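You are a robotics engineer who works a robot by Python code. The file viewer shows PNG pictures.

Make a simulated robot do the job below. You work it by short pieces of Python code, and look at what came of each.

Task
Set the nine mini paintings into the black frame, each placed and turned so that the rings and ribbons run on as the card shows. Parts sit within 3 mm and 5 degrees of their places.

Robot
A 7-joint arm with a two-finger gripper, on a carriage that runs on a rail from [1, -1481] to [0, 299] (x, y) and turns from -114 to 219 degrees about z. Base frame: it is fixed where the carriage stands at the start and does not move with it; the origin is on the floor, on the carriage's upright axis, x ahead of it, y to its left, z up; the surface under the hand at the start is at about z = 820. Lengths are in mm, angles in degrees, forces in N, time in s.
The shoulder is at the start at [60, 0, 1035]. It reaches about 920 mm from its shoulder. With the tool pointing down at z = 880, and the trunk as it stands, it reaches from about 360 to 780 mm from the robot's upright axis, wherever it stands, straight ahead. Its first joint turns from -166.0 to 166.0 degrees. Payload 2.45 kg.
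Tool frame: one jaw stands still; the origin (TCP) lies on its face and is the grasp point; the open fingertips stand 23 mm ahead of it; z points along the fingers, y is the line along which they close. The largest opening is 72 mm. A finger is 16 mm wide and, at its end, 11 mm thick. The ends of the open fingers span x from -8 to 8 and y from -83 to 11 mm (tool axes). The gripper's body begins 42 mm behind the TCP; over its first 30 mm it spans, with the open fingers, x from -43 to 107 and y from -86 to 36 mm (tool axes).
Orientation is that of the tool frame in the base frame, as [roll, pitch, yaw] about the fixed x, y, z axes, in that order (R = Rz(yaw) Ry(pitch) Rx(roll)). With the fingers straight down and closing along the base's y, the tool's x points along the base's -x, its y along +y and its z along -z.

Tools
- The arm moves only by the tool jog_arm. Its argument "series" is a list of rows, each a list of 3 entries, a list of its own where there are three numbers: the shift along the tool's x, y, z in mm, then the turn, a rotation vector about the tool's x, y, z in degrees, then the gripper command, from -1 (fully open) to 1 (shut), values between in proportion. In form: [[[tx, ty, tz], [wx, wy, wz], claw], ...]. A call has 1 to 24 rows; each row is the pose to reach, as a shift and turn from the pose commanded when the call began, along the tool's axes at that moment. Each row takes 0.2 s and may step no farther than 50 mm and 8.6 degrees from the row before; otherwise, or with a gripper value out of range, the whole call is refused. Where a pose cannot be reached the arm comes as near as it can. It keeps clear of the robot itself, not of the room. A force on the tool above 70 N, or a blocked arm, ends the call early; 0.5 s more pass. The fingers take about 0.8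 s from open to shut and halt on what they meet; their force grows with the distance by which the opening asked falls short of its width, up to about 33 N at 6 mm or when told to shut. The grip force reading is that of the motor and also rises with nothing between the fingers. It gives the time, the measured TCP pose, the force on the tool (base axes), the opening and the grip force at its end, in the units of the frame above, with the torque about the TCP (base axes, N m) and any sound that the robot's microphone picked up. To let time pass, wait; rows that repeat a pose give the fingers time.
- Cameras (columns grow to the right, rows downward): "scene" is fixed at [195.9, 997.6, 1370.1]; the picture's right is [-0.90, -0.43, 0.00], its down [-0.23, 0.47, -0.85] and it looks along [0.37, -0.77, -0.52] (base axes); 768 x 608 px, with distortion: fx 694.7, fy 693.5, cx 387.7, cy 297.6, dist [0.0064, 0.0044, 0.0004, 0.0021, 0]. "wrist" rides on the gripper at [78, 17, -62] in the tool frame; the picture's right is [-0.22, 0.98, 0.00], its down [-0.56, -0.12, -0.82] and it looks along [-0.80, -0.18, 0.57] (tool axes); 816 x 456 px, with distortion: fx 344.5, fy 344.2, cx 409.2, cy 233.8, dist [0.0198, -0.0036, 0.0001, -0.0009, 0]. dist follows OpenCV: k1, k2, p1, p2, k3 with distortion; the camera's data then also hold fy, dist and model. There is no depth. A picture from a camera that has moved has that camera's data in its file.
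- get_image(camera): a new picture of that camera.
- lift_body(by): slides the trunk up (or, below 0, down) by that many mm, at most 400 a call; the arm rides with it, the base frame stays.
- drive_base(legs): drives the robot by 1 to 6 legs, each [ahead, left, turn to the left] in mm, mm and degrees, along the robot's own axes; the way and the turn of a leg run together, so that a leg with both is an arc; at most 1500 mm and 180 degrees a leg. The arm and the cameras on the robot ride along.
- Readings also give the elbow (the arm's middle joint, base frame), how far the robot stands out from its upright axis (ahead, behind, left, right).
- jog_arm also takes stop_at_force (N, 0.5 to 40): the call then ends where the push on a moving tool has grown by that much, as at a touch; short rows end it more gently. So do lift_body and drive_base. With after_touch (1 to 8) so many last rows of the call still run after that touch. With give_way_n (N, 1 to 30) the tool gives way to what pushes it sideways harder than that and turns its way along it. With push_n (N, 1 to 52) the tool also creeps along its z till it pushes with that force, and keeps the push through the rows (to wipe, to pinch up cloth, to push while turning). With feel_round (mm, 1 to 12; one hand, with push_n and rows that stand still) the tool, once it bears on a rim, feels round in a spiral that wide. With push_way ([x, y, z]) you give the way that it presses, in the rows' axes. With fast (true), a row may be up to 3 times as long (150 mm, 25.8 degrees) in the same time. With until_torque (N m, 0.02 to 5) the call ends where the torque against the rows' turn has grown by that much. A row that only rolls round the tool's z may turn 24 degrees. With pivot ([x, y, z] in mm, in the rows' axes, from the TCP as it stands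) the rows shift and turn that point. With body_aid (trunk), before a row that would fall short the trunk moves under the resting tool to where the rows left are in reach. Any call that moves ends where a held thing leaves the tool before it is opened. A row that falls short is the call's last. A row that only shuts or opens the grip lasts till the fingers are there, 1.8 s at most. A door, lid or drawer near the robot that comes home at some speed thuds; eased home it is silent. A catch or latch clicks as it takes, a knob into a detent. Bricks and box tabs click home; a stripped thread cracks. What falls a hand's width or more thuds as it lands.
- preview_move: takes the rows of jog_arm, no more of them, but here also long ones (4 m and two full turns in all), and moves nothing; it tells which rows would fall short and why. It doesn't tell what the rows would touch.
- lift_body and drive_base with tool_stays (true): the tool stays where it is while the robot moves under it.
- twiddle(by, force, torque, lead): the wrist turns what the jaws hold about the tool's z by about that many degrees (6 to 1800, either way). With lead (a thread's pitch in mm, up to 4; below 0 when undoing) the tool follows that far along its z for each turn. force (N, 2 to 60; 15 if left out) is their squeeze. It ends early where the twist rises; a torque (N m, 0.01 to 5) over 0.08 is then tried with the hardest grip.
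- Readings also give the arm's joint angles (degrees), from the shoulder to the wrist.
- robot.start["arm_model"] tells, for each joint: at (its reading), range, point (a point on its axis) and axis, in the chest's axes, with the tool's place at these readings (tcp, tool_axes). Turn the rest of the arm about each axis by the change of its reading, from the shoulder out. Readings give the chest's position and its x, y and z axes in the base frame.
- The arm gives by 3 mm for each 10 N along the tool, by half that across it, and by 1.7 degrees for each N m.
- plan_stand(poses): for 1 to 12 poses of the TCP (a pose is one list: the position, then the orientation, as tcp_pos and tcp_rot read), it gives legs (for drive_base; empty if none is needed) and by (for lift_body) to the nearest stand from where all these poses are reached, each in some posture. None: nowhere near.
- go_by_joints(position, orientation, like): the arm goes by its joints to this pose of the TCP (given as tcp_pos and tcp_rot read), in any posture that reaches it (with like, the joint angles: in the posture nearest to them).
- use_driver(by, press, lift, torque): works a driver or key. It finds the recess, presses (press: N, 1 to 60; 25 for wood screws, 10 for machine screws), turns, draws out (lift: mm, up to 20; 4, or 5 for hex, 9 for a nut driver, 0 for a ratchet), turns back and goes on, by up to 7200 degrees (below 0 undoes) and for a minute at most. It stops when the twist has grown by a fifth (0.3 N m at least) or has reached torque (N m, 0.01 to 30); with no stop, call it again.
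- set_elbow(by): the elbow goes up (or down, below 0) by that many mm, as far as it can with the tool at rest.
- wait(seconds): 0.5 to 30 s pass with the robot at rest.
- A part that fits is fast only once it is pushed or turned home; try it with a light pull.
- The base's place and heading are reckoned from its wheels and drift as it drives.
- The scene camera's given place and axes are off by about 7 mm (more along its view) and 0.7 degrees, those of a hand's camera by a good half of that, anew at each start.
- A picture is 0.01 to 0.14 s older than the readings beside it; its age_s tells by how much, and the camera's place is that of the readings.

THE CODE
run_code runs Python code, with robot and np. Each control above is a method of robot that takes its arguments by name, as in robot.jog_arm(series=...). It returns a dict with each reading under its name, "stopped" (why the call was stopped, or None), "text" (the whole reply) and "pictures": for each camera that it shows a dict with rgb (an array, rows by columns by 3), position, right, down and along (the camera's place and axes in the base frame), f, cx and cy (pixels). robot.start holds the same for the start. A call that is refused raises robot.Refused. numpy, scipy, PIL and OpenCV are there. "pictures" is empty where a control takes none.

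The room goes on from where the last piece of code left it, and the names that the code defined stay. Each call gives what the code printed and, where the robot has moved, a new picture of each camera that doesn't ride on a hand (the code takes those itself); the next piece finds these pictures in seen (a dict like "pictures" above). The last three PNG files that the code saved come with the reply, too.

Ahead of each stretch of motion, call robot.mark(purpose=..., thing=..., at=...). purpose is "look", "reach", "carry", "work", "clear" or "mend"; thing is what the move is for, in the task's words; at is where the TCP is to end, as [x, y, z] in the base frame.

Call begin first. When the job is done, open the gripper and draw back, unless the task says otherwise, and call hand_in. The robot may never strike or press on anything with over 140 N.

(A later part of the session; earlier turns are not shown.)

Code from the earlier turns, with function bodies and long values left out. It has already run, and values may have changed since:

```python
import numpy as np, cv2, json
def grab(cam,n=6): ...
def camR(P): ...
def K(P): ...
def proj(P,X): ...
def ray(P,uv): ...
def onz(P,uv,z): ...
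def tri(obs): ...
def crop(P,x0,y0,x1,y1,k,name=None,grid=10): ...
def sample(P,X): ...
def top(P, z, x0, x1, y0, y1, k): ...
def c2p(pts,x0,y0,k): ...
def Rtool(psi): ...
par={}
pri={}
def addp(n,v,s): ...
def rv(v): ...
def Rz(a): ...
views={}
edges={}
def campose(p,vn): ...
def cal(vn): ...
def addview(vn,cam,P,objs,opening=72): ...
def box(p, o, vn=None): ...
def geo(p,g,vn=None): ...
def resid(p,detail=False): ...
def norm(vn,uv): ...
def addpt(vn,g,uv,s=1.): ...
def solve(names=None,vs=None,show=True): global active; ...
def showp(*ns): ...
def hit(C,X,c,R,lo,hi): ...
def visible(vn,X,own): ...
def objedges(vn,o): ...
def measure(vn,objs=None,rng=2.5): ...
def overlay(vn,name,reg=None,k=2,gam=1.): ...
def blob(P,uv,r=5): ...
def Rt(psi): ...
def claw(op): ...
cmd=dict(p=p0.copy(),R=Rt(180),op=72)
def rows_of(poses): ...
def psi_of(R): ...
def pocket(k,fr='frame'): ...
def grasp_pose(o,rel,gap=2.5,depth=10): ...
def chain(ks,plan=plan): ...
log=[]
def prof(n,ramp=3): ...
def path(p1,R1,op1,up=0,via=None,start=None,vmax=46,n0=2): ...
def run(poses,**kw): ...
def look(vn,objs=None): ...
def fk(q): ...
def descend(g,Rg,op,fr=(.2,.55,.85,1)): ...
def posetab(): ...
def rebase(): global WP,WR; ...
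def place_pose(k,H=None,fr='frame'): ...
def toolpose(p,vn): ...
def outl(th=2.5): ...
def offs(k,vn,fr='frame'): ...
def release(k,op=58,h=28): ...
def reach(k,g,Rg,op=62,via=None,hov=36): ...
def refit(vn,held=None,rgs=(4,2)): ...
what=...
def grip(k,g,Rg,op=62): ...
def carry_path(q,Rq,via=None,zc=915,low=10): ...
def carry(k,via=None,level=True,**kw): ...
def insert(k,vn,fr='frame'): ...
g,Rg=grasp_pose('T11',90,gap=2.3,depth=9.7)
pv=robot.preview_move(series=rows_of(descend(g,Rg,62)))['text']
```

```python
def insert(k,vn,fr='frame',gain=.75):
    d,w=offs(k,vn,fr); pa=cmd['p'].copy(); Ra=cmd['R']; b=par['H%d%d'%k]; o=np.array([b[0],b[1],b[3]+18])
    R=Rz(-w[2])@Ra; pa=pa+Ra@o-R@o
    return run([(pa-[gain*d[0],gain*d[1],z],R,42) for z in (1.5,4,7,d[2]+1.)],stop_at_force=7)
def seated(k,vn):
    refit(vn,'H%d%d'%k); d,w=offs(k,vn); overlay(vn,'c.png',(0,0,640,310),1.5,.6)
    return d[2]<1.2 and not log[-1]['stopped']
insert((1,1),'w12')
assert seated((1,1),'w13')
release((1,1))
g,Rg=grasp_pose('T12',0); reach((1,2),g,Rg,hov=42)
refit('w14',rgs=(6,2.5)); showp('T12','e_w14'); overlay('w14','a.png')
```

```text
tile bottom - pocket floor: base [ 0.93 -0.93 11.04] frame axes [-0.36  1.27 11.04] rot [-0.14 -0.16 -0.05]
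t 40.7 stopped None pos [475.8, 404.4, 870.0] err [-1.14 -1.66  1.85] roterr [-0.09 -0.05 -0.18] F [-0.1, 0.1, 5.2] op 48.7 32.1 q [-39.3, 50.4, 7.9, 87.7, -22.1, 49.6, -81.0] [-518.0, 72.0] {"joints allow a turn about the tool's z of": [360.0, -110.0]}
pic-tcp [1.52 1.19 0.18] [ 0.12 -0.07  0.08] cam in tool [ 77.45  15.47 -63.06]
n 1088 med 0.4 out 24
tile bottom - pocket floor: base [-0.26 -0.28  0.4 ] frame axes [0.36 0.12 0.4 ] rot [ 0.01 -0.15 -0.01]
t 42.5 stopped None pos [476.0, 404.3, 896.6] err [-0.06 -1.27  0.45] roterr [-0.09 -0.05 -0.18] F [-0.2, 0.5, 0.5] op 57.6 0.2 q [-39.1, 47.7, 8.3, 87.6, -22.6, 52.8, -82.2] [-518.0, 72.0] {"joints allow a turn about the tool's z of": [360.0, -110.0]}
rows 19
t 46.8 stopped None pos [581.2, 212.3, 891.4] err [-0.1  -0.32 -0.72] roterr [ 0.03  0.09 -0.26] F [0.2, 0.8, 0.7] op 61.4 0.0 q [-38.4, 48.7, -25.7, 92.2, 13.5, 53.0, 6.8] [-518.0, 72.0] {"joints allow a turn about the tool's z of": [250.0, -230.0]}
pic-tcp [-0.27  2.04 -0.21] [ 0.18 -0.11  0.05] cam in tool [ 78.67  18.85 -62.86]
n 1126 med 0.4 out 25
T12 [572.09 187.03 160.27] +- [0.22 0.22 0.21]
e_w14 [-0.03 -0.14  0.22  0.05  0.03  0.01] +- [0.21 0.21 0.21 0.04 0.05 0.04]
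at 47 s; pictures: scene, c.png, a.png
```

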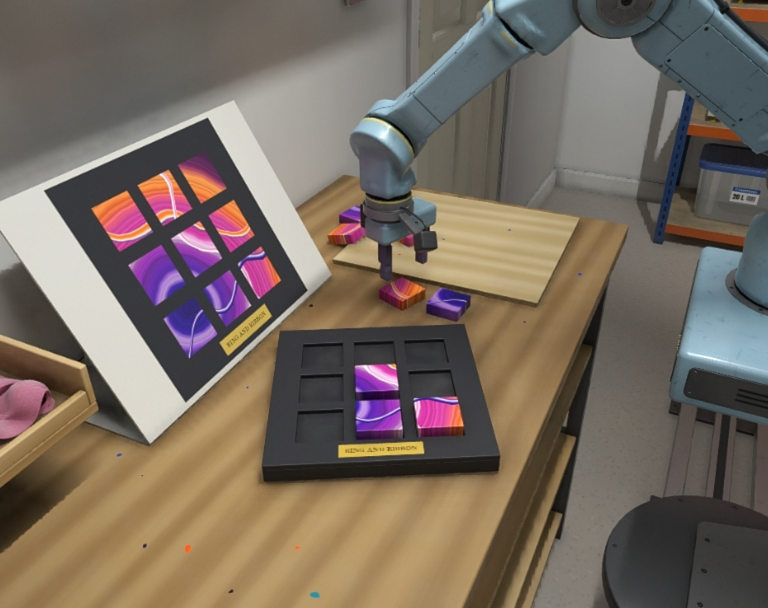

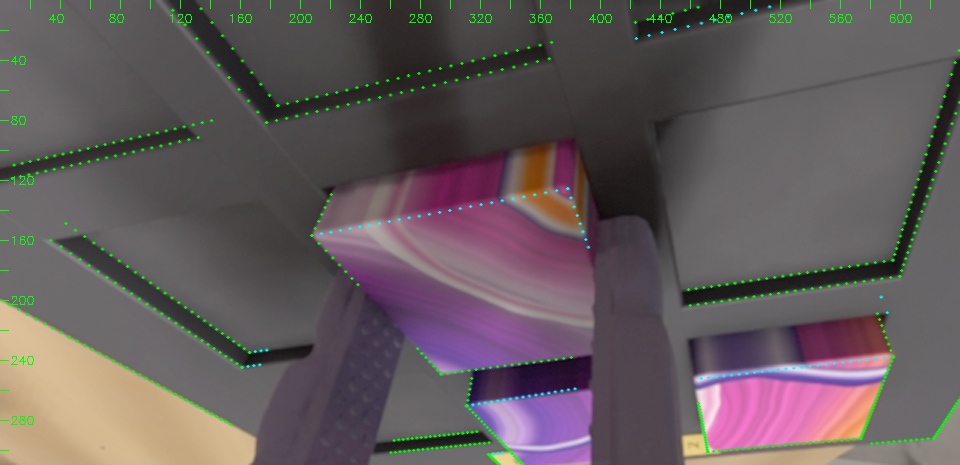

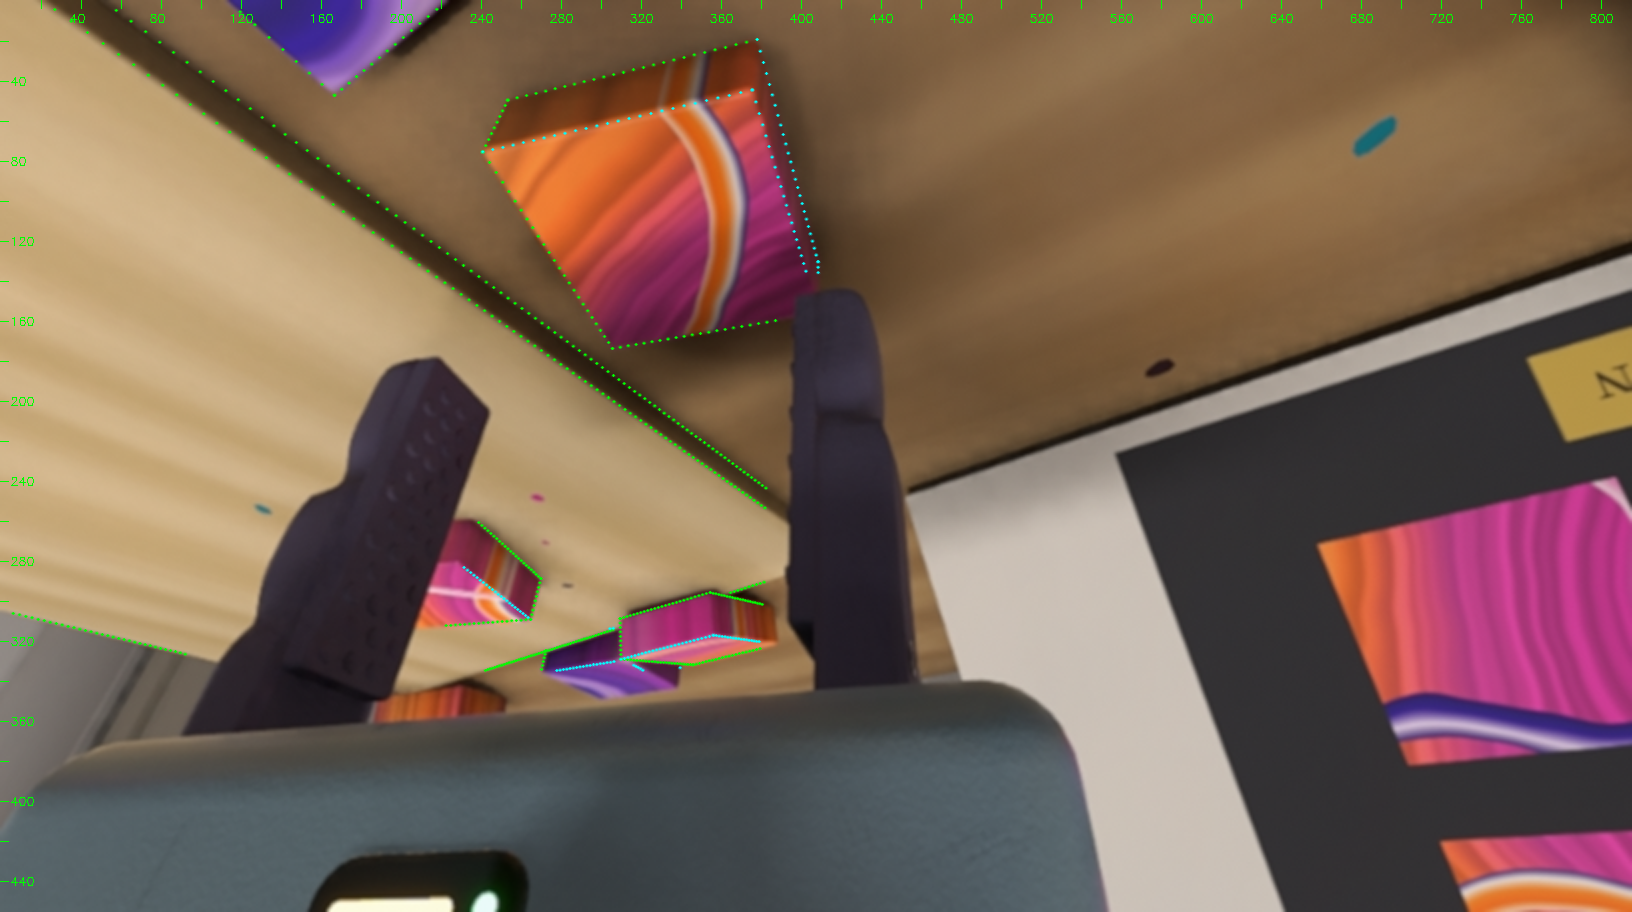

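```python
def insert(k,vn,fr='frame',gain=.75,over=.4):
    d,w=offs(k,vn,fr); pa=cmd['p'].copy(); Ra=cmd['R']; b=par['H%d%d'%k]; o=np.array([b[0],b[1],b[3]+18])
    R=Rz(-w[2])@Ra; pa=pa+Ra@o-R@o
    return run([(pa-[gain*d[0],gain*d[1],z],R,42) for z in (1.5,4,7,d[2]+over)],stop_at_force=7)
g,Rg=grasp_pose('T12',0,gap=2.3,depth=9.5)
grip((1,2),g,Rg)
refit('w15','H12'); showp('H12')
carry((1,2))
refit('w16','H12'); offs((1,2),'w16'); showp('frame','H12','e_w16','wc')
overlay('w16','a.png',(0,0,700,340),2.3,.6); crop(grab('scene'),350,320,510,450,7,'b.png');
```

```text
t 49.0 stopped None pos [581.4, 211.6, 850.3] err [ 0.22 -0.77 -0.33] roterr [ 0.13  0.06 -0.27] F [0.1, 0.3, 0.3] op 48.7 32.7 q [-37.1, 52.5, -23.7, 92.5, 16.6, 48.0, 6.8] [-518.0, 72.0] {"joints allow a turn about the tool's z of": [250.0, -230.0]}
pic-tcp [ 0.11 -0.05 -0.65] [-0.03 -0.1  -0.01] cam in tool [ 77.71  17.41 -62.23]
n 1146 med 0.4 out 26
H12 [  0.05 -24.63   0.06  13.43   0.23   0.34] +- [0.22 0.17 0.21 0.35 0.25 0.25]
rows 12 [429.27 406.72 870.43] 209.12331268993506
t 51.8 stopped None pos [428.1, 405.1, 880.2] err [-1.17 -1.62 -0.73] roterr [-0.14  0.04 -0.12] F [0.3, -0.3, 0.2] op 48.7 32.5 q [-56.9, 46.4, -13.8, 95.9, 3.7, 46.1, -6.0] [-518.0, 72.0] {"joints allow a turn about the tool's z of": [270.0, -210.0]}
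pic-tcp [-0.5   2.07  1.09] [ 0.06  0.06 -0.02] cam in tool [ 77.12  19.37 -64.1 ]
n 1226 med 0.42 out 31
tile bottom - pocket floor: base [-1.35 -0.5  10.01] frame axes [ 1.42 -0.23 10.01] rot [-0.23  0.22  0.15]
frame [499.03 417.44 209.19] +- [0.16 0.19 0.04]
H12 [  0.25 -24.48   0.3   13.21   0.02   0.25] +- [0.18 0.15 0.16 0.33 0.21 0.18]
e_w16 [-0.1   0.12 -0.46 -0.01 -0.04  0.03] +- [0.21 0.2  0.12 0.03 0.03 0.03]
wc [ 0.65  2.21  2.49 -0.08 -0.2  -0.32] +- [0.16 0.14 0.32 0.02 0.02 0.04]
at 52 s; pictures: scene, a.png, b.png
```

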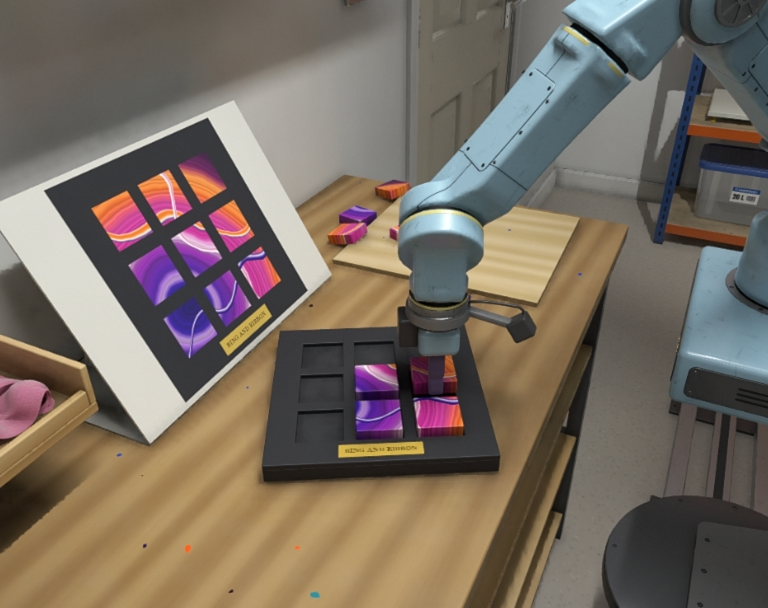

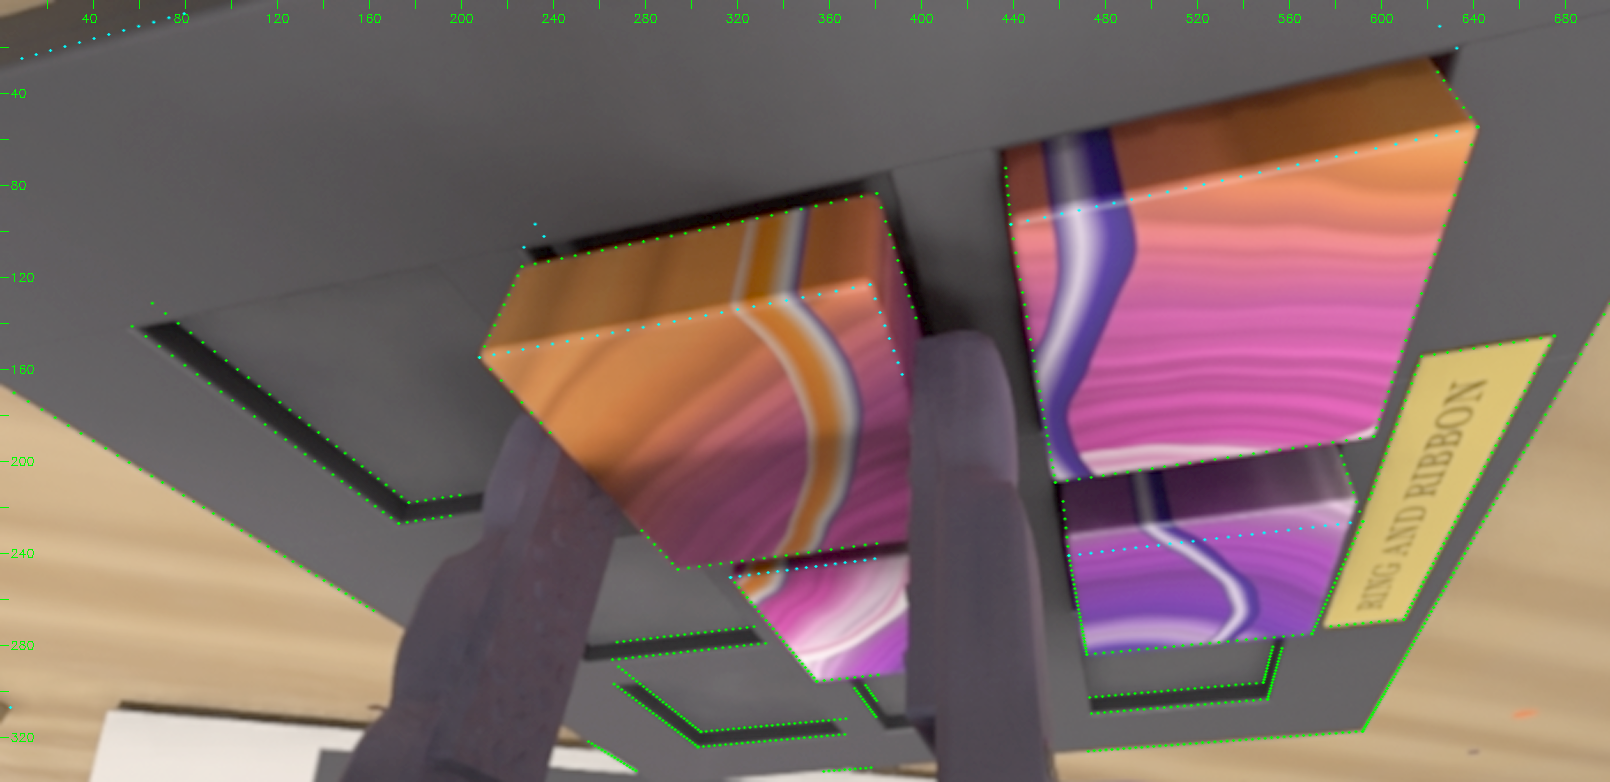

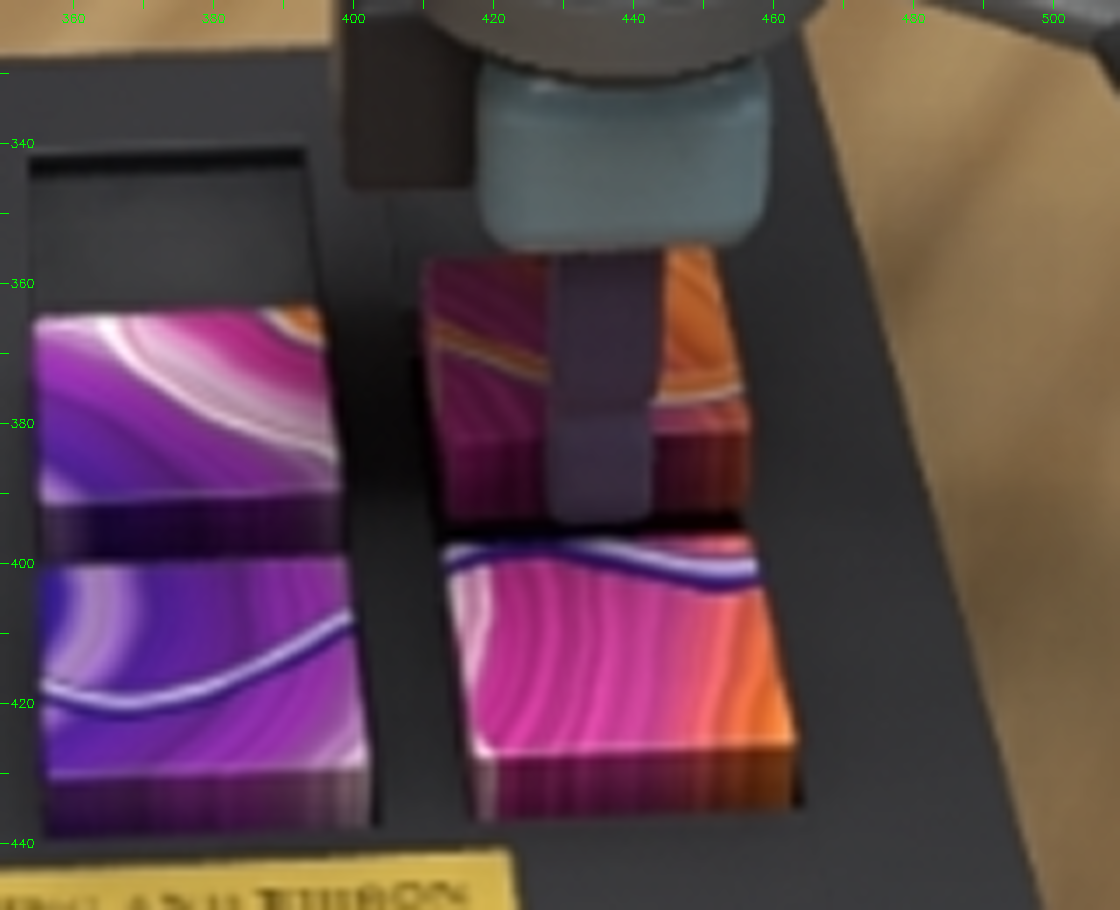

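```python
_measure=measure
def measure(vn,objs=None,rng=2.5):
    n=_measure(vn,objs,rng)
    for k_ in [k for k in edges if k[1][1].startswith('FP') and k[1][2]>=4]: del edges[k_]
    for n_ in par:
        if n_.startswith('FP'): pri[n_]=(pri[n_][0],np.array([1.2,1.2,1,.7,.5,.5]))
    return n
for n_ in par:
    if n_.startswith('FP'): par[n_]=pri[n_][0].copy()
for rg in (3.5,2):
    for vn in ('w12','w13','w16'): measure(vn,[o for o in views[vn]['objs'] if o.startswith('FP')],rg)
    solve()
showp('FP22','FP21','FP11')
insert((1,2),'w16')
assert seated((1,2),'w17')
release((1,2))
g,Rg=grasp_pose('T10',180); reach((1,0),g,Rg,via=(575,180),hov=44)
refit('w18',rgs=(6,2.5)); showp('T10','F00','e_w18'); overlay('w18','a.png')
```

```text
n 1228 med 0.42 out 34
n 1226 med 0.42 out 30
FP22 [409.93 442.85 209.48 857.25  -0.45   0.06] +- [0.16 0.18 0.09 0.27 0.13 0.13]
FP21 [466.78 475.36 209.4  857.49   0.25   0.11] +- [0.19 0.21 0.18 0.29 0.26 0.27]
FP11 [499.23 417.7  209.3  857.17  -0.02  -0.09] +- [0.98 0.33 0.5  0.49 0.48 0.45]
tile bottom - pocket floor: base [-1.33 -0.49 10.02] frame axes [ 1.4  -0.22 10.02] rot [-0.22  0.22  0.15]
t 53.1 stopped None pos [429.7, 406.2, 870.6] err [-0.63 -0.91  0.09] roterr [0.   0.   0.02] F [0.0, -0.4, 0.3] op 48.7 32.2 q [-56.5, 47.5, -13.5, 95.6, 4.2, 45.0, -5.9] [-518.0, 72.0] {"joints allow a turn about the tool's z of": [270.0, -210.0]}
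pic-tcp [ 0.41  1.33 -0.79] [-0.06  0.05 -0.01] cam in tool [ 76.65  18.48 -62.3 ]
n 1300 med 0.42 out 31
tile bottom - pocket floor: base [0.62 0.34 0.55] frame axes [-0.71  0.    0.55] rot [-0.18 -0.13 -0.03]
t 54.6 stopped None pos [430.6, 406.1, 897.3] err [ 0.76 -1.89 -1.21] roterr [-0.09 -0.05  0.02] F [0.6, 0.3, 0.2] op 57.6 0.1 q [-57.0, 44.9, -14.2, 95.3, 2.2, 48.6, -6.1] [-518.0, 72.0] {"joints allow a turn about the tool's z of": [270.0, -210.0]}
rows 14
t 57.9 stopped None pos [765.0, 1.3, 894.0] err [ 0.83 -1.65 -0.03] roterr [0.14 0.18 0.26] F [-0.5, 0.4, 0.7] op 61.4 0.1 q [-7.7, 68.4, -23.1, 44.4, -1.2, 83.6, -22.7] [-518.0, 72.0] {"joints allow a turn about the tool's z of": [220.0, -170.0]}
pic-tcp [-1.57  0.81  0.31] [ 0.01 -0.15  0.08] cam in tool [ 79.6   17.88 -63.09]
n 1322 med 0.42 out 38
T10 [759.25 -23.3  -11.27] +- [0.26 0.24 0.2 ]
F00 [740.07  53.87 -92.67 842.52  -0.3   13.8 ] +- [0.26 0.23 0.24 0.31 0.18 0.19]
e_w18 [-0.01 -0.35  0.05  0.09  0.   -0.04] +- [0.21 0.2  0.18 0.05 0.07 0.05]
at 58 s; pictures: scene, c.png, a.png
```

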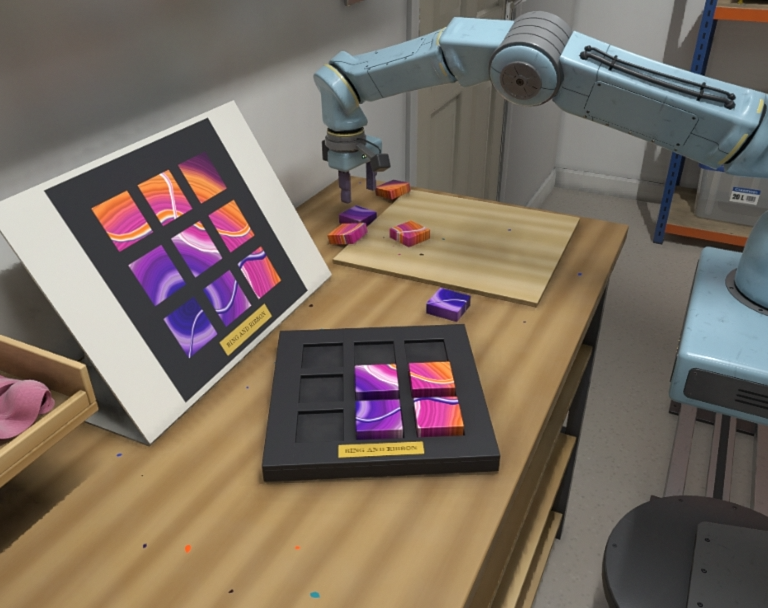

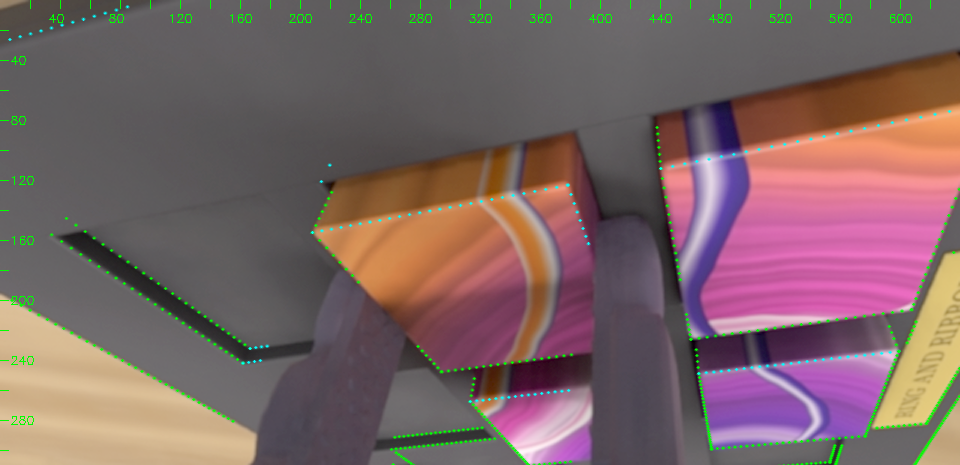

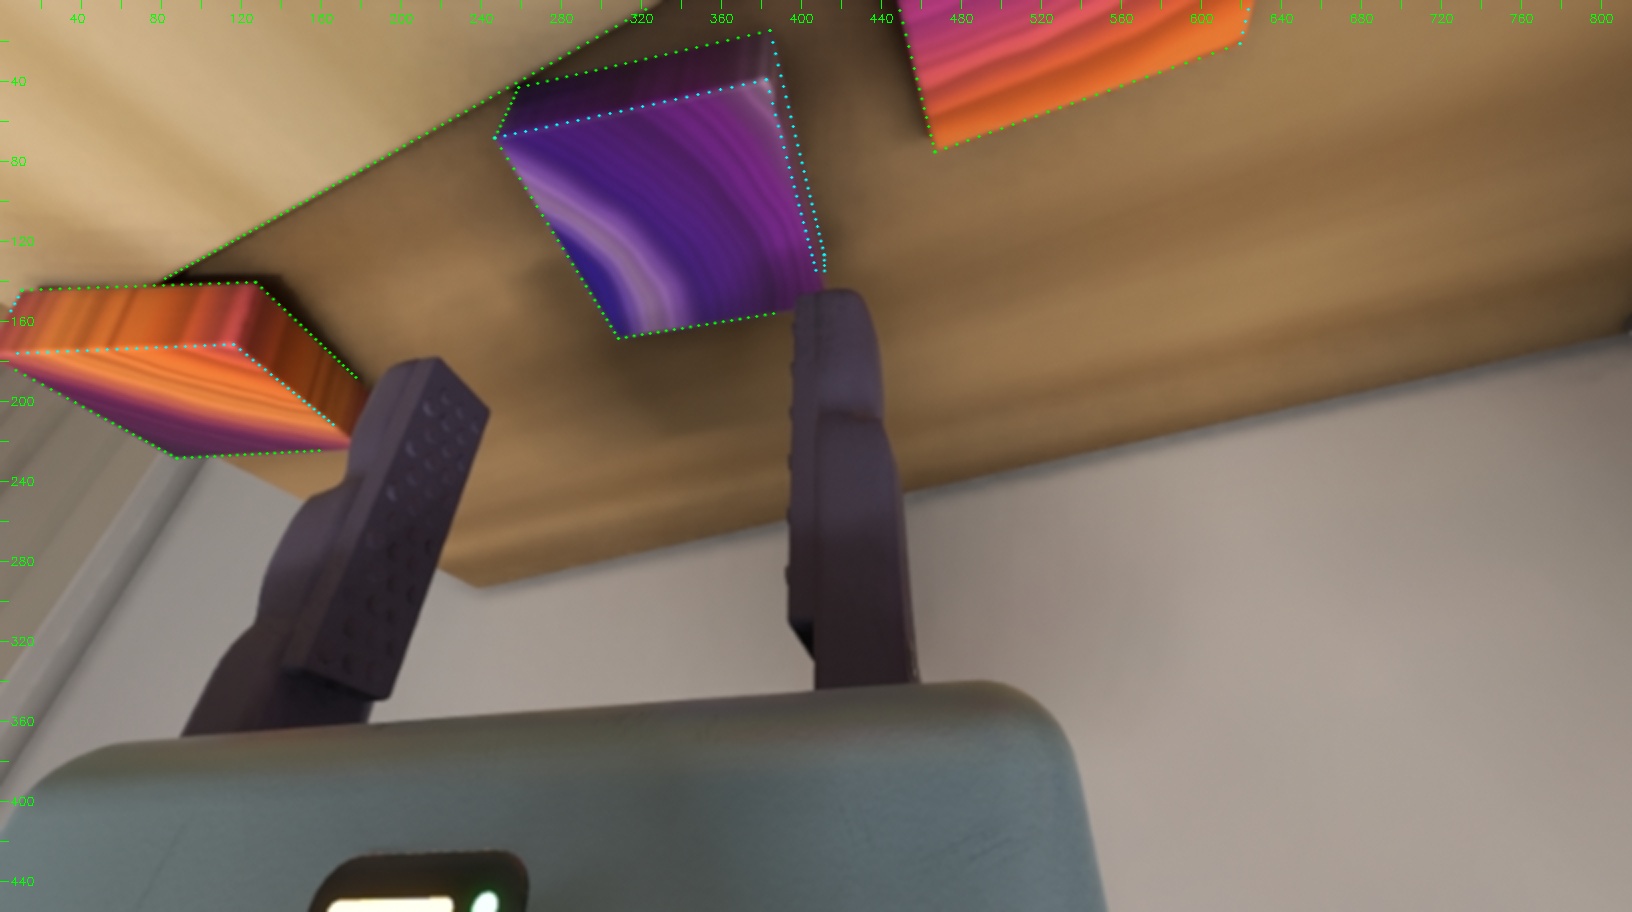

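```python
for a,b in (('w4','w5'),('w8','w9'),('w12','w13'),('w16','w17')):
    print(a,[ (toolpose(par,v)[0]+toolpose(par,v)[1]@[0,-24.5,31]-views[v]['cmd']['p']-views[v]['cmd']['R']@[0,-24.5,31]) for v in (a,b)], views[b]['cmd']['p']-views[a]['cmd']['p'])
from scipy.spatial import cKDTree
cardpts=np.array([[702+s*154,y,820+s*262] for s in np.linspace(0,1,60) for y in np.linspace(166,595,80)]); ctree=cKDTree(cardpts)
gp=np.array([[x,y,z] for x in (-43,0,50,107) for y in (-86,-25,36) for z in (-42,-80)]+[[x,y,31] for x in (-25,25) for y in (-75,11)]+[[65*np.cos(a),65*np.sin(a),z] for a in np.arange(0,6.28,.4) for z in (-130,-181,-230)])
def cardclear(ps): return min(ctree.query(p+gp@R.T)[0].min() for p,R,_ in ps)
g,Rg=grasp_pose('T10',180,gap=2.3,depth=9.6)
Rq=Rt(29.2); q=pocket((1,0))+Rq@[0,24.5,-31]
sv=dict(cmd); cmd.update(p=g,R=Rg); ps=carry_path(q,Rq,via=(570,150)); cmd.update(sv)
print(len(ps),cardclear(ps),robot.preview_move(series=rows_of(ps))['text'])
```

```text
w4 [array([ 0.26,  0.05, -0.69]), array([ 0.11, -0.43,  0.01])] [  0.39   0.76 -10.17]
w8 [array([-0.42, -0.45, -0.6 ]), array([-0.25,  0.2 ,  0.76])] [  0.57   0.97 -11.45]
w12 [array([ 0.58, -0.59,  0.14]), array([ 0.12, -0.64,  1.51])] [ -0.69   0.68 -12.04]
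w16 [array([-0.84, -0.51, -0.81]), array([ 0.01, -0.01,  0.15])] [  1.05   0.4  -10.42]
22 71.53021547982569 every row is in reach
at 58 s; pictures: scene
```

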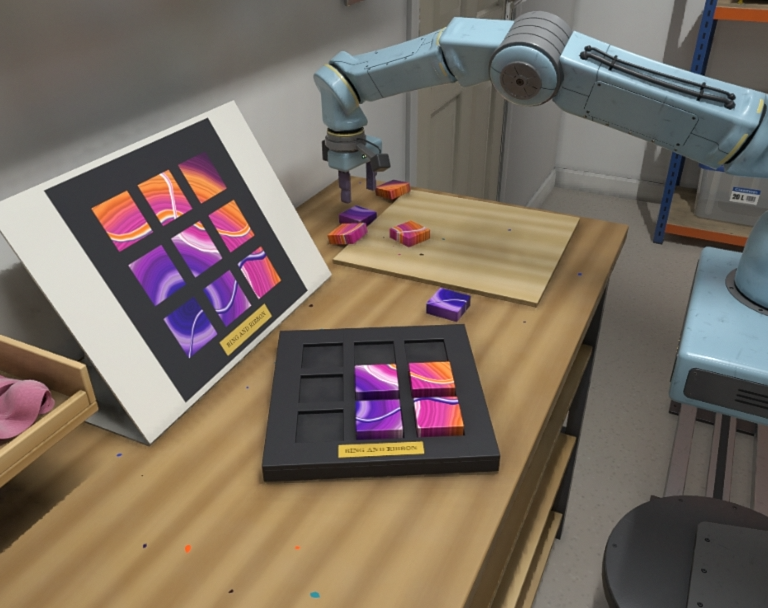

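```python
def insert(k,vn,fr='frame',over=.4):
    d,w=offs(k,vn,fr); pa=cmd['p'].copy(); Ra=cmd['R']; b=par['H%d%d'%k]; o=np.array([b[0],b[1],b[3]+18])
    t,Rf=toolpose(par,vn); e=t+Rf@o-pa-Ra@o; c=d[:2]-.75*e[:2]-[0,.1]; print('track',e,'corr',-c)
    R=Rz(-w[2])@Ra; pa=pa+Ra@o-R@o
    return run([(pa-[c[0],c[1],z],R,42) for z in (1.5,4,7,d[2]-e[2]+over)],stop_at_force=7)
grip((1,0),g,Rg)
refit('w19','H10'); showp('H10')
carry((1,0),via=(570,150))
refit('w20','H10'); offs((1,0),'w20'); showp('frame','H10','e_w20','wc')
overlay('w20','a.png',(0,0,700,340),2.3,.6); crop(grab('scene'),230,300,420,450,6,'b.png');
```

```text
t 60.2 stopped None pos [764.6, 2.3, 851.5] err [ 0.08 -0.85  1.1 ] roterr [ 0.1  -0.02  0.07] F [-0.6, -0.1, -0.8] op 48.9 33.1 q [-7.6, 71.7, -22.2, 44.7, 0.8, 78.9, -20.5] [-518.0, 72.0] {"joints allow a turn about the tool's z of": [220.0, -170.0]}
pic-tcp [ 0.62 -0.11 -0.39] [0.05 0.05 0.1 ] cam in tool [ 77.12  17.36 -62.67]
n 1350 med 0.43 out 37
H10 [   0.47  -24.47 -180.09   13.68    0.07    0.54] +- [0.18 0.15 0.2  0.29 0.24 0.24]
rows 22 [567.94 427.95 870.61] 29.290378942938784
t 65.1 stopped None pos [568.4, 429.4, 881.1] err [ 0.46  1.45 -0.01] roterr [0.21 0.23 0.11] F [-1.1, 0.8, 0.2] op 48.9 32.6 q [-64.0, 73.2, -61.1, 62.7, 35.1, 88.0, 134.8] [-518.0, 72.0] {"joints allow a turn about the tool's z of": [80.0, -360.0]}
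pic-tcp [-0.89 -0.36 -0.75] [-0.04 -0.1  -0.06] cam in tool [ 76.7   17.36 -62.33]
n 1434 med 0.43 out 40
tile bottom - pocket floor: base [ 0.48  0.35 10.51] frame axes [-0.59 -0.07 10.51] rot [0.41 0.11 0.24]
frame [499.01 417.31 209.22] +- [0.13 0.13 0.03]
H10 [   0.76  -24.35 -179.96   13.62    0.24    0.2 ] +- [0.14 0.12 0.16 0.26 0.22 0.18]
e_w20 [ 0.12 -0.05  0.16 -0.05 -0.01  0.07] +- [0.2  0.2  0.1  0.03 0.04 0.03]
wc [ 0.84  2.26  2.41 -0.09 -0.21 -0.35] +- [0.11 0.11 0.25 0.02 0.02 0.03]
at 65 s; pictures: scene, a.png, b.png
```

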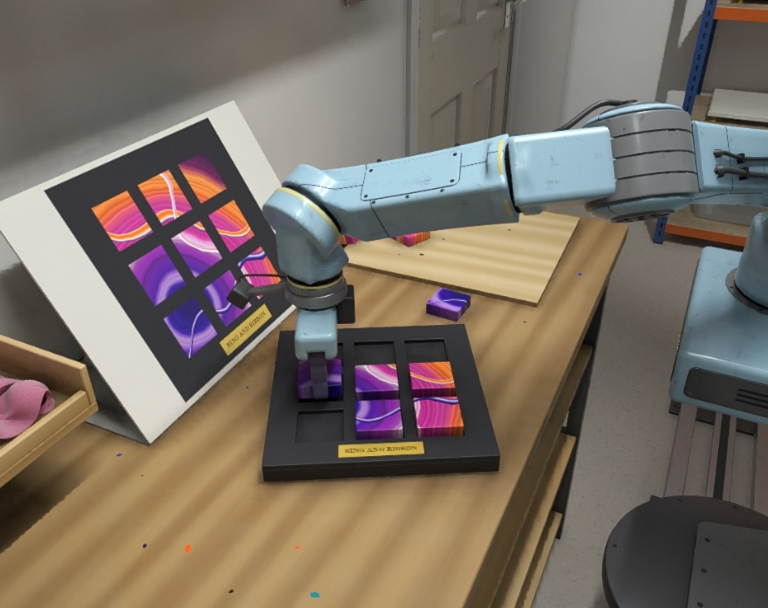

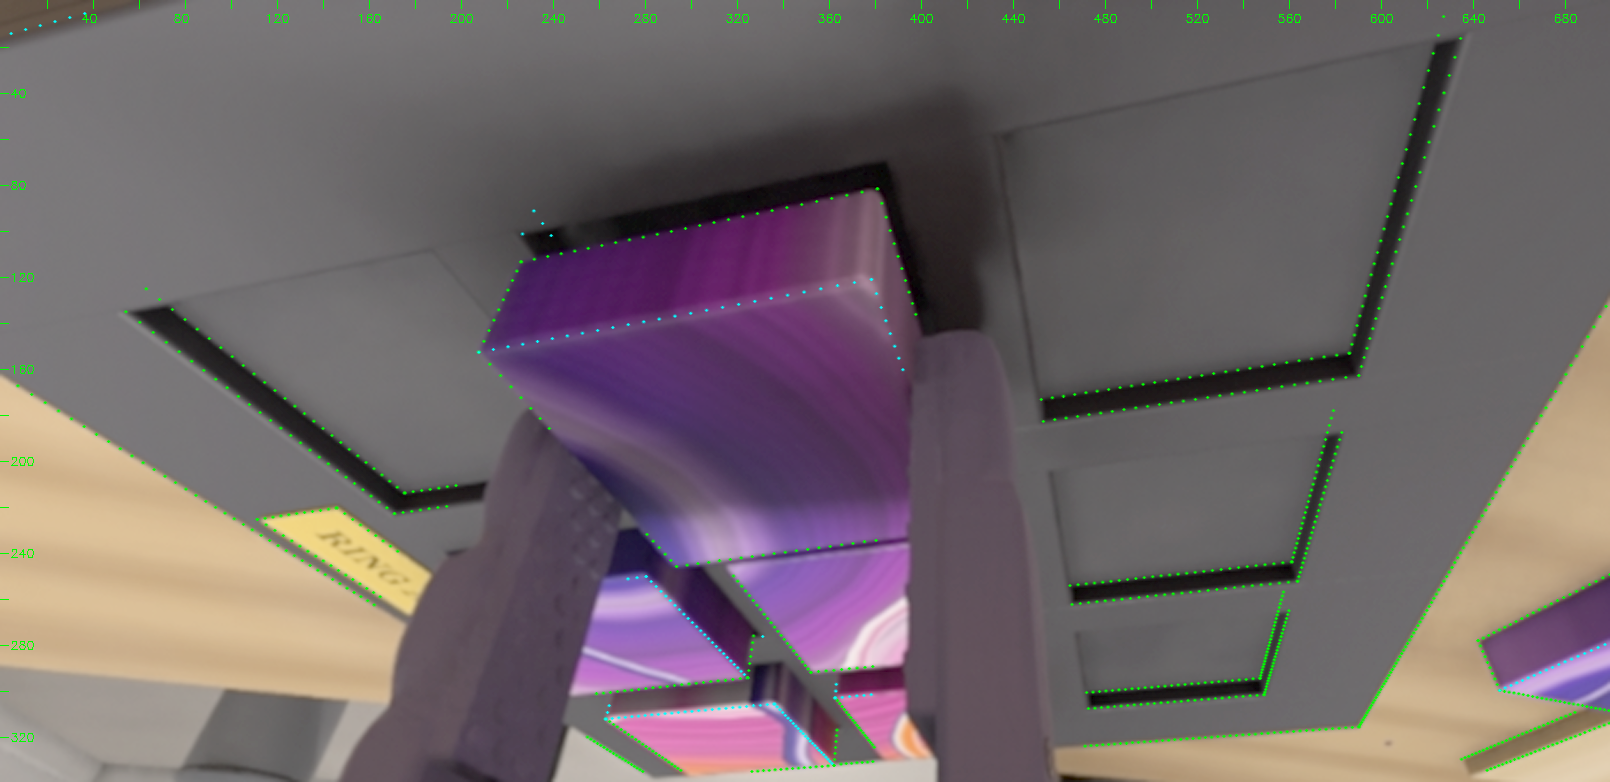

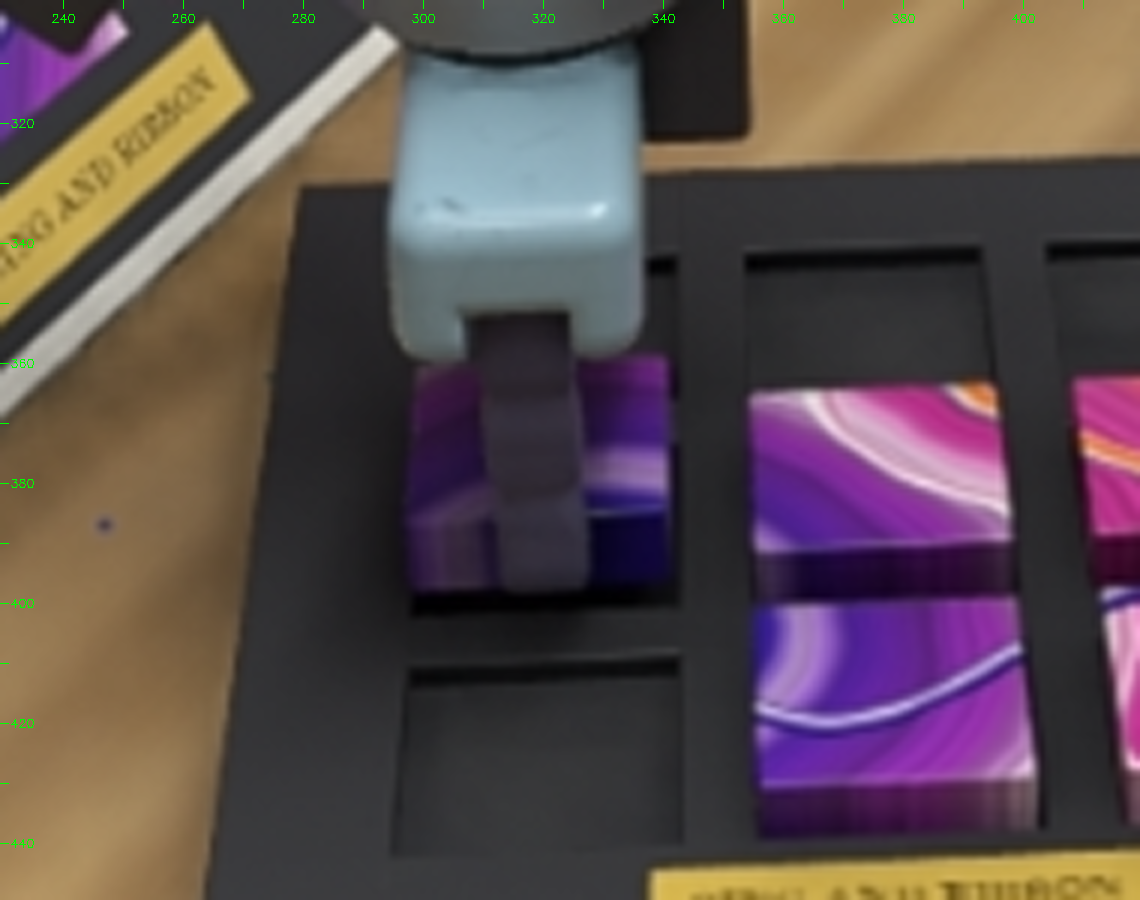

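```python
def reach(k,g,Rg,op=62,via=None,hov=36):
    t=g+[0,0,hov]; m=(cmd['p']+t)/2 if via is None else np.r_[via,0.]; m[2]=max(cmd['p'][2],t[2])+min(70,.25*np.linalg.norm(t-cmd['p']))
    ps=path(t,Rg,op,via=m); print('rows',len(ps),'card',cardclear(ps)); assert cardclear(ps)>25
    pv=robot.preview_move(series=rows_of(ps))['text']; assert 'every row' in pv,pv
    robot.mark(purpose='reach',thing=what[k],at=g.round(1).tolist())
    return run(ps)
g,Rg=grasp_pose('F00',270); print(g,cardclear([(g,Rg,0)]))
ps=path(g+[0,0,40],Rg,62,via=(550,90,970),start=(cmd['p']+[0,0,18],cmd['R'],58)); print(len(ps),cardclear(ps),robot.preview_move(series=rows_of(ps+[(g,Rg,62)]))['text'])
insert((1,0),'w20')
assert seated((1,0),'w21')
release((1,0))
reach((0,0),g,Rg,via=(550,90),hov=40)
refit('w22',rgs=(6,2.5)); showp('F00','e_w22'); overlay('w22','a.png')
```

```text
[744.22  81.18 854.89] 23.70176233752326
20 28.33849435133707 every row is in reach
tile bottom - pocket floor: base [ 0.48  0.35 10.51] frame axes [-0.59 -0.07 10.51] rot [0.41 0.11 0.24]
track [ 0.1   0.12 -0.06] corr [-0.4  -0.16]
t 66.2 stopped None pos [568.1, 426.4, 871.9] err [ 0.65 -1.34  1.76] roterr [0.21 0.23 0.34] F [-0.5, -0.2, -0.9] op 48.9 32.4 q [-64.0, 73.9, -60.7, 63.0, 36.0, 87.0, 134.9] [-518.0, 72.0] {"joints allow a turn about the tool's z of": [80.0, -360.0]}
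pic-tcp [-1.2   1.98 -0.37] [-0.05 -0.06 -0.07] cam in tool [ 77.62  15.12 -62.62]
n 1508 med 0.44 out 43
tile bottom - pocket floor: base [ 0.12 -0.11  0.38] frame axes [-0.05  0.16  0.38] rot [0.35 0.15 0.15]
t 67.7 stopped None pos [567.7, 425.7, 897.6] err [-0.24 -1.17 -0.54] roterr [ 0.08  0.27 -0.26] F [-0.3, 0.2, 0.4] op 57.9 0.1 q [-64.4, 72.4, -63.0, 62.7, 34.6, 90.4, 134.0] [-518.0, 72.0] {"joints allow a turn about the tool's z of": [80.0, -360.0]}
rows 20 card 28.33849435133707
t 72.2 stopped None pos [744.0, 78.3, 893.9] err [-0.22 -2.88 -0.99] roterr [-0.38  0.09 -0.08] F [-0.5, -0.1, -0.6] op 61.5 0.1 q [-8.7, 81.6, -22.6, 13.8, -20.5, 124.0, -37.1] [-518.0, 72.0] {"joints allow a turn about the tool's z of": [210.0, -140.0]}
pic-tcp [0.37 2.92 0.13] [ 0.06 -0.07  0.03] cam in tool [ 77.64  20.16 -63.15]
n 1528 med 0.43 out 43
F00 [739.81  54.04 -92.69 842.68  -0.25  14.01] +- [0.19 0.17 0.13 0.27 0.13 0.16]
e_w22 [ 0.43 -0.18  0.3   0.01 -0.02  0.07] +- [0.18 0.18 0.22 0.05 0.07 0.04]
at 72 s; pictures: scene, c.png, a.png
```

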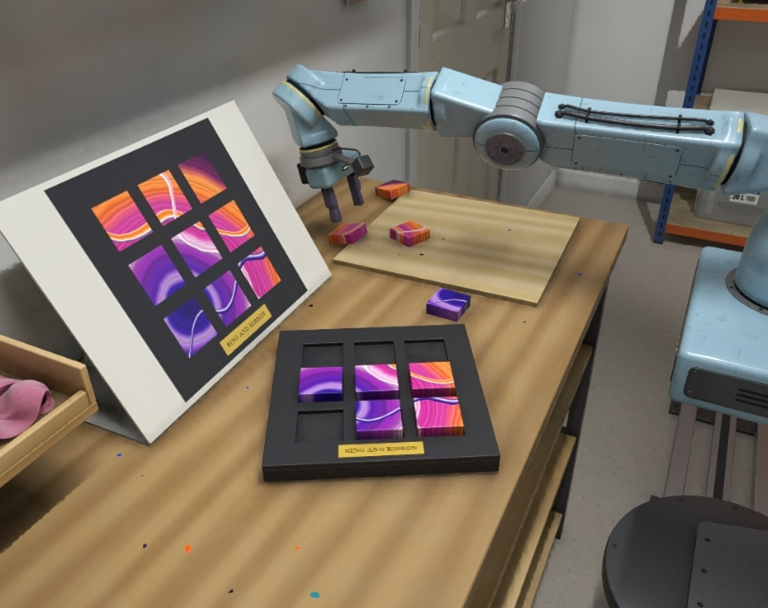

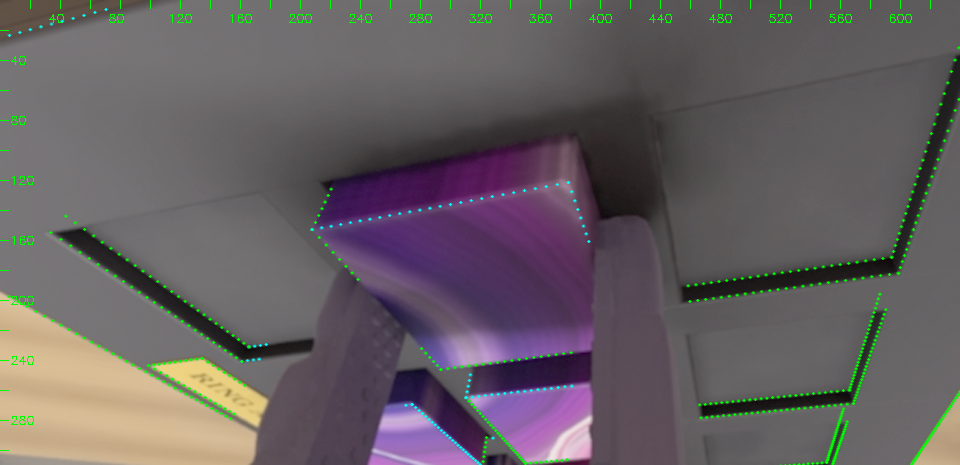

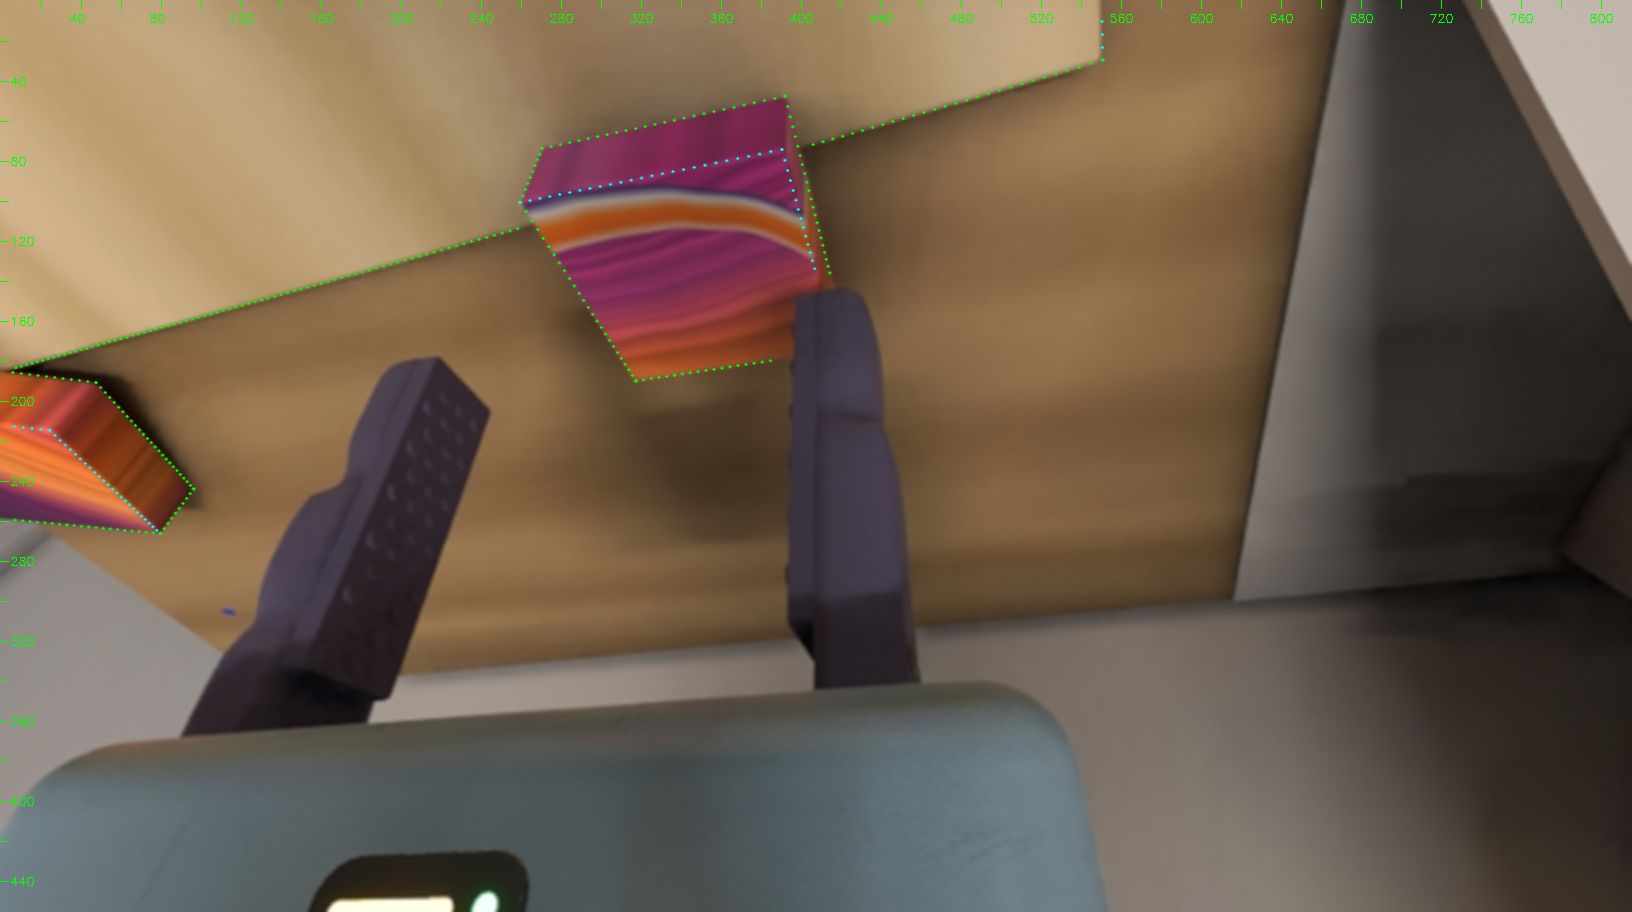

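```python
def carry(k,via=None,level=True,**kw):
    q,Rq=place_pose(k)
    if level:
        b=par['H%d%d'%k]; o=np.array([b[0],b[1],b[3]]); R2=Rt(psi_of(Rq)); q=q+Rq@o-R2@o; Rq=R2
    ps=carry_path(q+[0,0,.5],Rq,via,**kw); print('rows',len(ps),q,psi_of(Rq),'card',cardclear(ps)); assert cardclear(ps)>20
    pv=robot.preview_move(series=rows_of(ps[-24:]))['text']; assert 'every row' in pv,pv
    robot.mark(purpose='carry',thing=what[k],at=q.round(1).tolist())
    return run(ps)
print(toolpose(par,'w22')[0]-cmd['p'])
g,Rg=grasp_pose('F00',270,gap=3.,depth=9.7)
pv=robot.preview_move(series=rows_of(descend(g,Rg,62)))['text']; assert 'every row' in pv,pv
grip((0,0),g,Rg)
pri['H00'][1][5]=2.5
refit('w23','H00'); showp('H00')
carry((0,0),via=(570,110),level=abs(par['H00'][5])<.6,zc=910)
refit('w24','H00'); offs((0,0),'w24'); showp('frame','H00','e_w24','wc')
overlay('w24','a.png',(0,0,700,340),2.3,.6); crop(grab('scene'),230,280,420,430,6,'b.png');
```

```text
[ 0.45 -1.39 -0.45]
t 74.6 stopped None pos [743.8, 81.9, 854.6] err [-0.47  0.17 -0.56] roterr [-0.37  0.04 -0.  ] F [-0.8, -0.5, -0.3] op 48.6 32.8 q [-9.4, 83.7, -23.2, 16.6, -15.7, 116.9, -33.6] [-518.0, 72.0] {"joints allow a turn about the tool's z of": [210.0, -140.0]}
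pic-tcp [ 0.45 -0.94  0.88] [0.08 0.08 0.01] cam in tool [ 77.38  16.35 -64.06]
n 1544 med 0.43 out 43
H00 [   0.22  -24.5  -270.42   13.03   -0.02    0.23] +- [0.14 0.14 0.2  0.26 0.23 0.23]
rows 17 [609.85 403.78 870.04] 119.63507162557364 card 25.76564308985775
t 78.6 stopped None pos [609.9, 402.0, 879.3] err [ 0.05 -1.78 -1.24] roterr [ 0.27 -0.08 -0.04] F [-0.2, 0.4, 0.4] op 48.6 32.4 q [-49.9, 67.1, -34.9, 55.7, 13.4, 78.1, 56.9] [-518.0, 72.0] {"joints allow a turn about the tool's z of": [140.0, -260.0]}
pic-tcp [-0.02  1.24  1.79] [-0.16  0.11  0.25] cam in tool [ 79.01  17.84 -64.66]
n 1596 med 0.43 out 42
tile bottom - pocket floor: base [ 0.72 -0.19 10.31] frame axes [-0.53  0.51 10.31] rot [0.46 0.17 0.19]
frame [498.91 417.18 209.21] +- [0.11 0.11 0.03]
H00 [   0.38  -24.37 -270.35   12.93    0.02    0.31] +- [0.12 0.11 0.14 0.24 0.19 0.16]
e_w24 [ 0.4   0.36  0.14 -0.01 -0.01  0.04] +- [0.17 0.19 0.13 0.04 0.04 0.04]
wc [ 0.88  2.31  2.5  -0.1  -0.21 -0.35] +- [0.09 0.1  0.23 0.02 0.02 0.03]
at 79 s; pictures: scene, a.png, b.png
```

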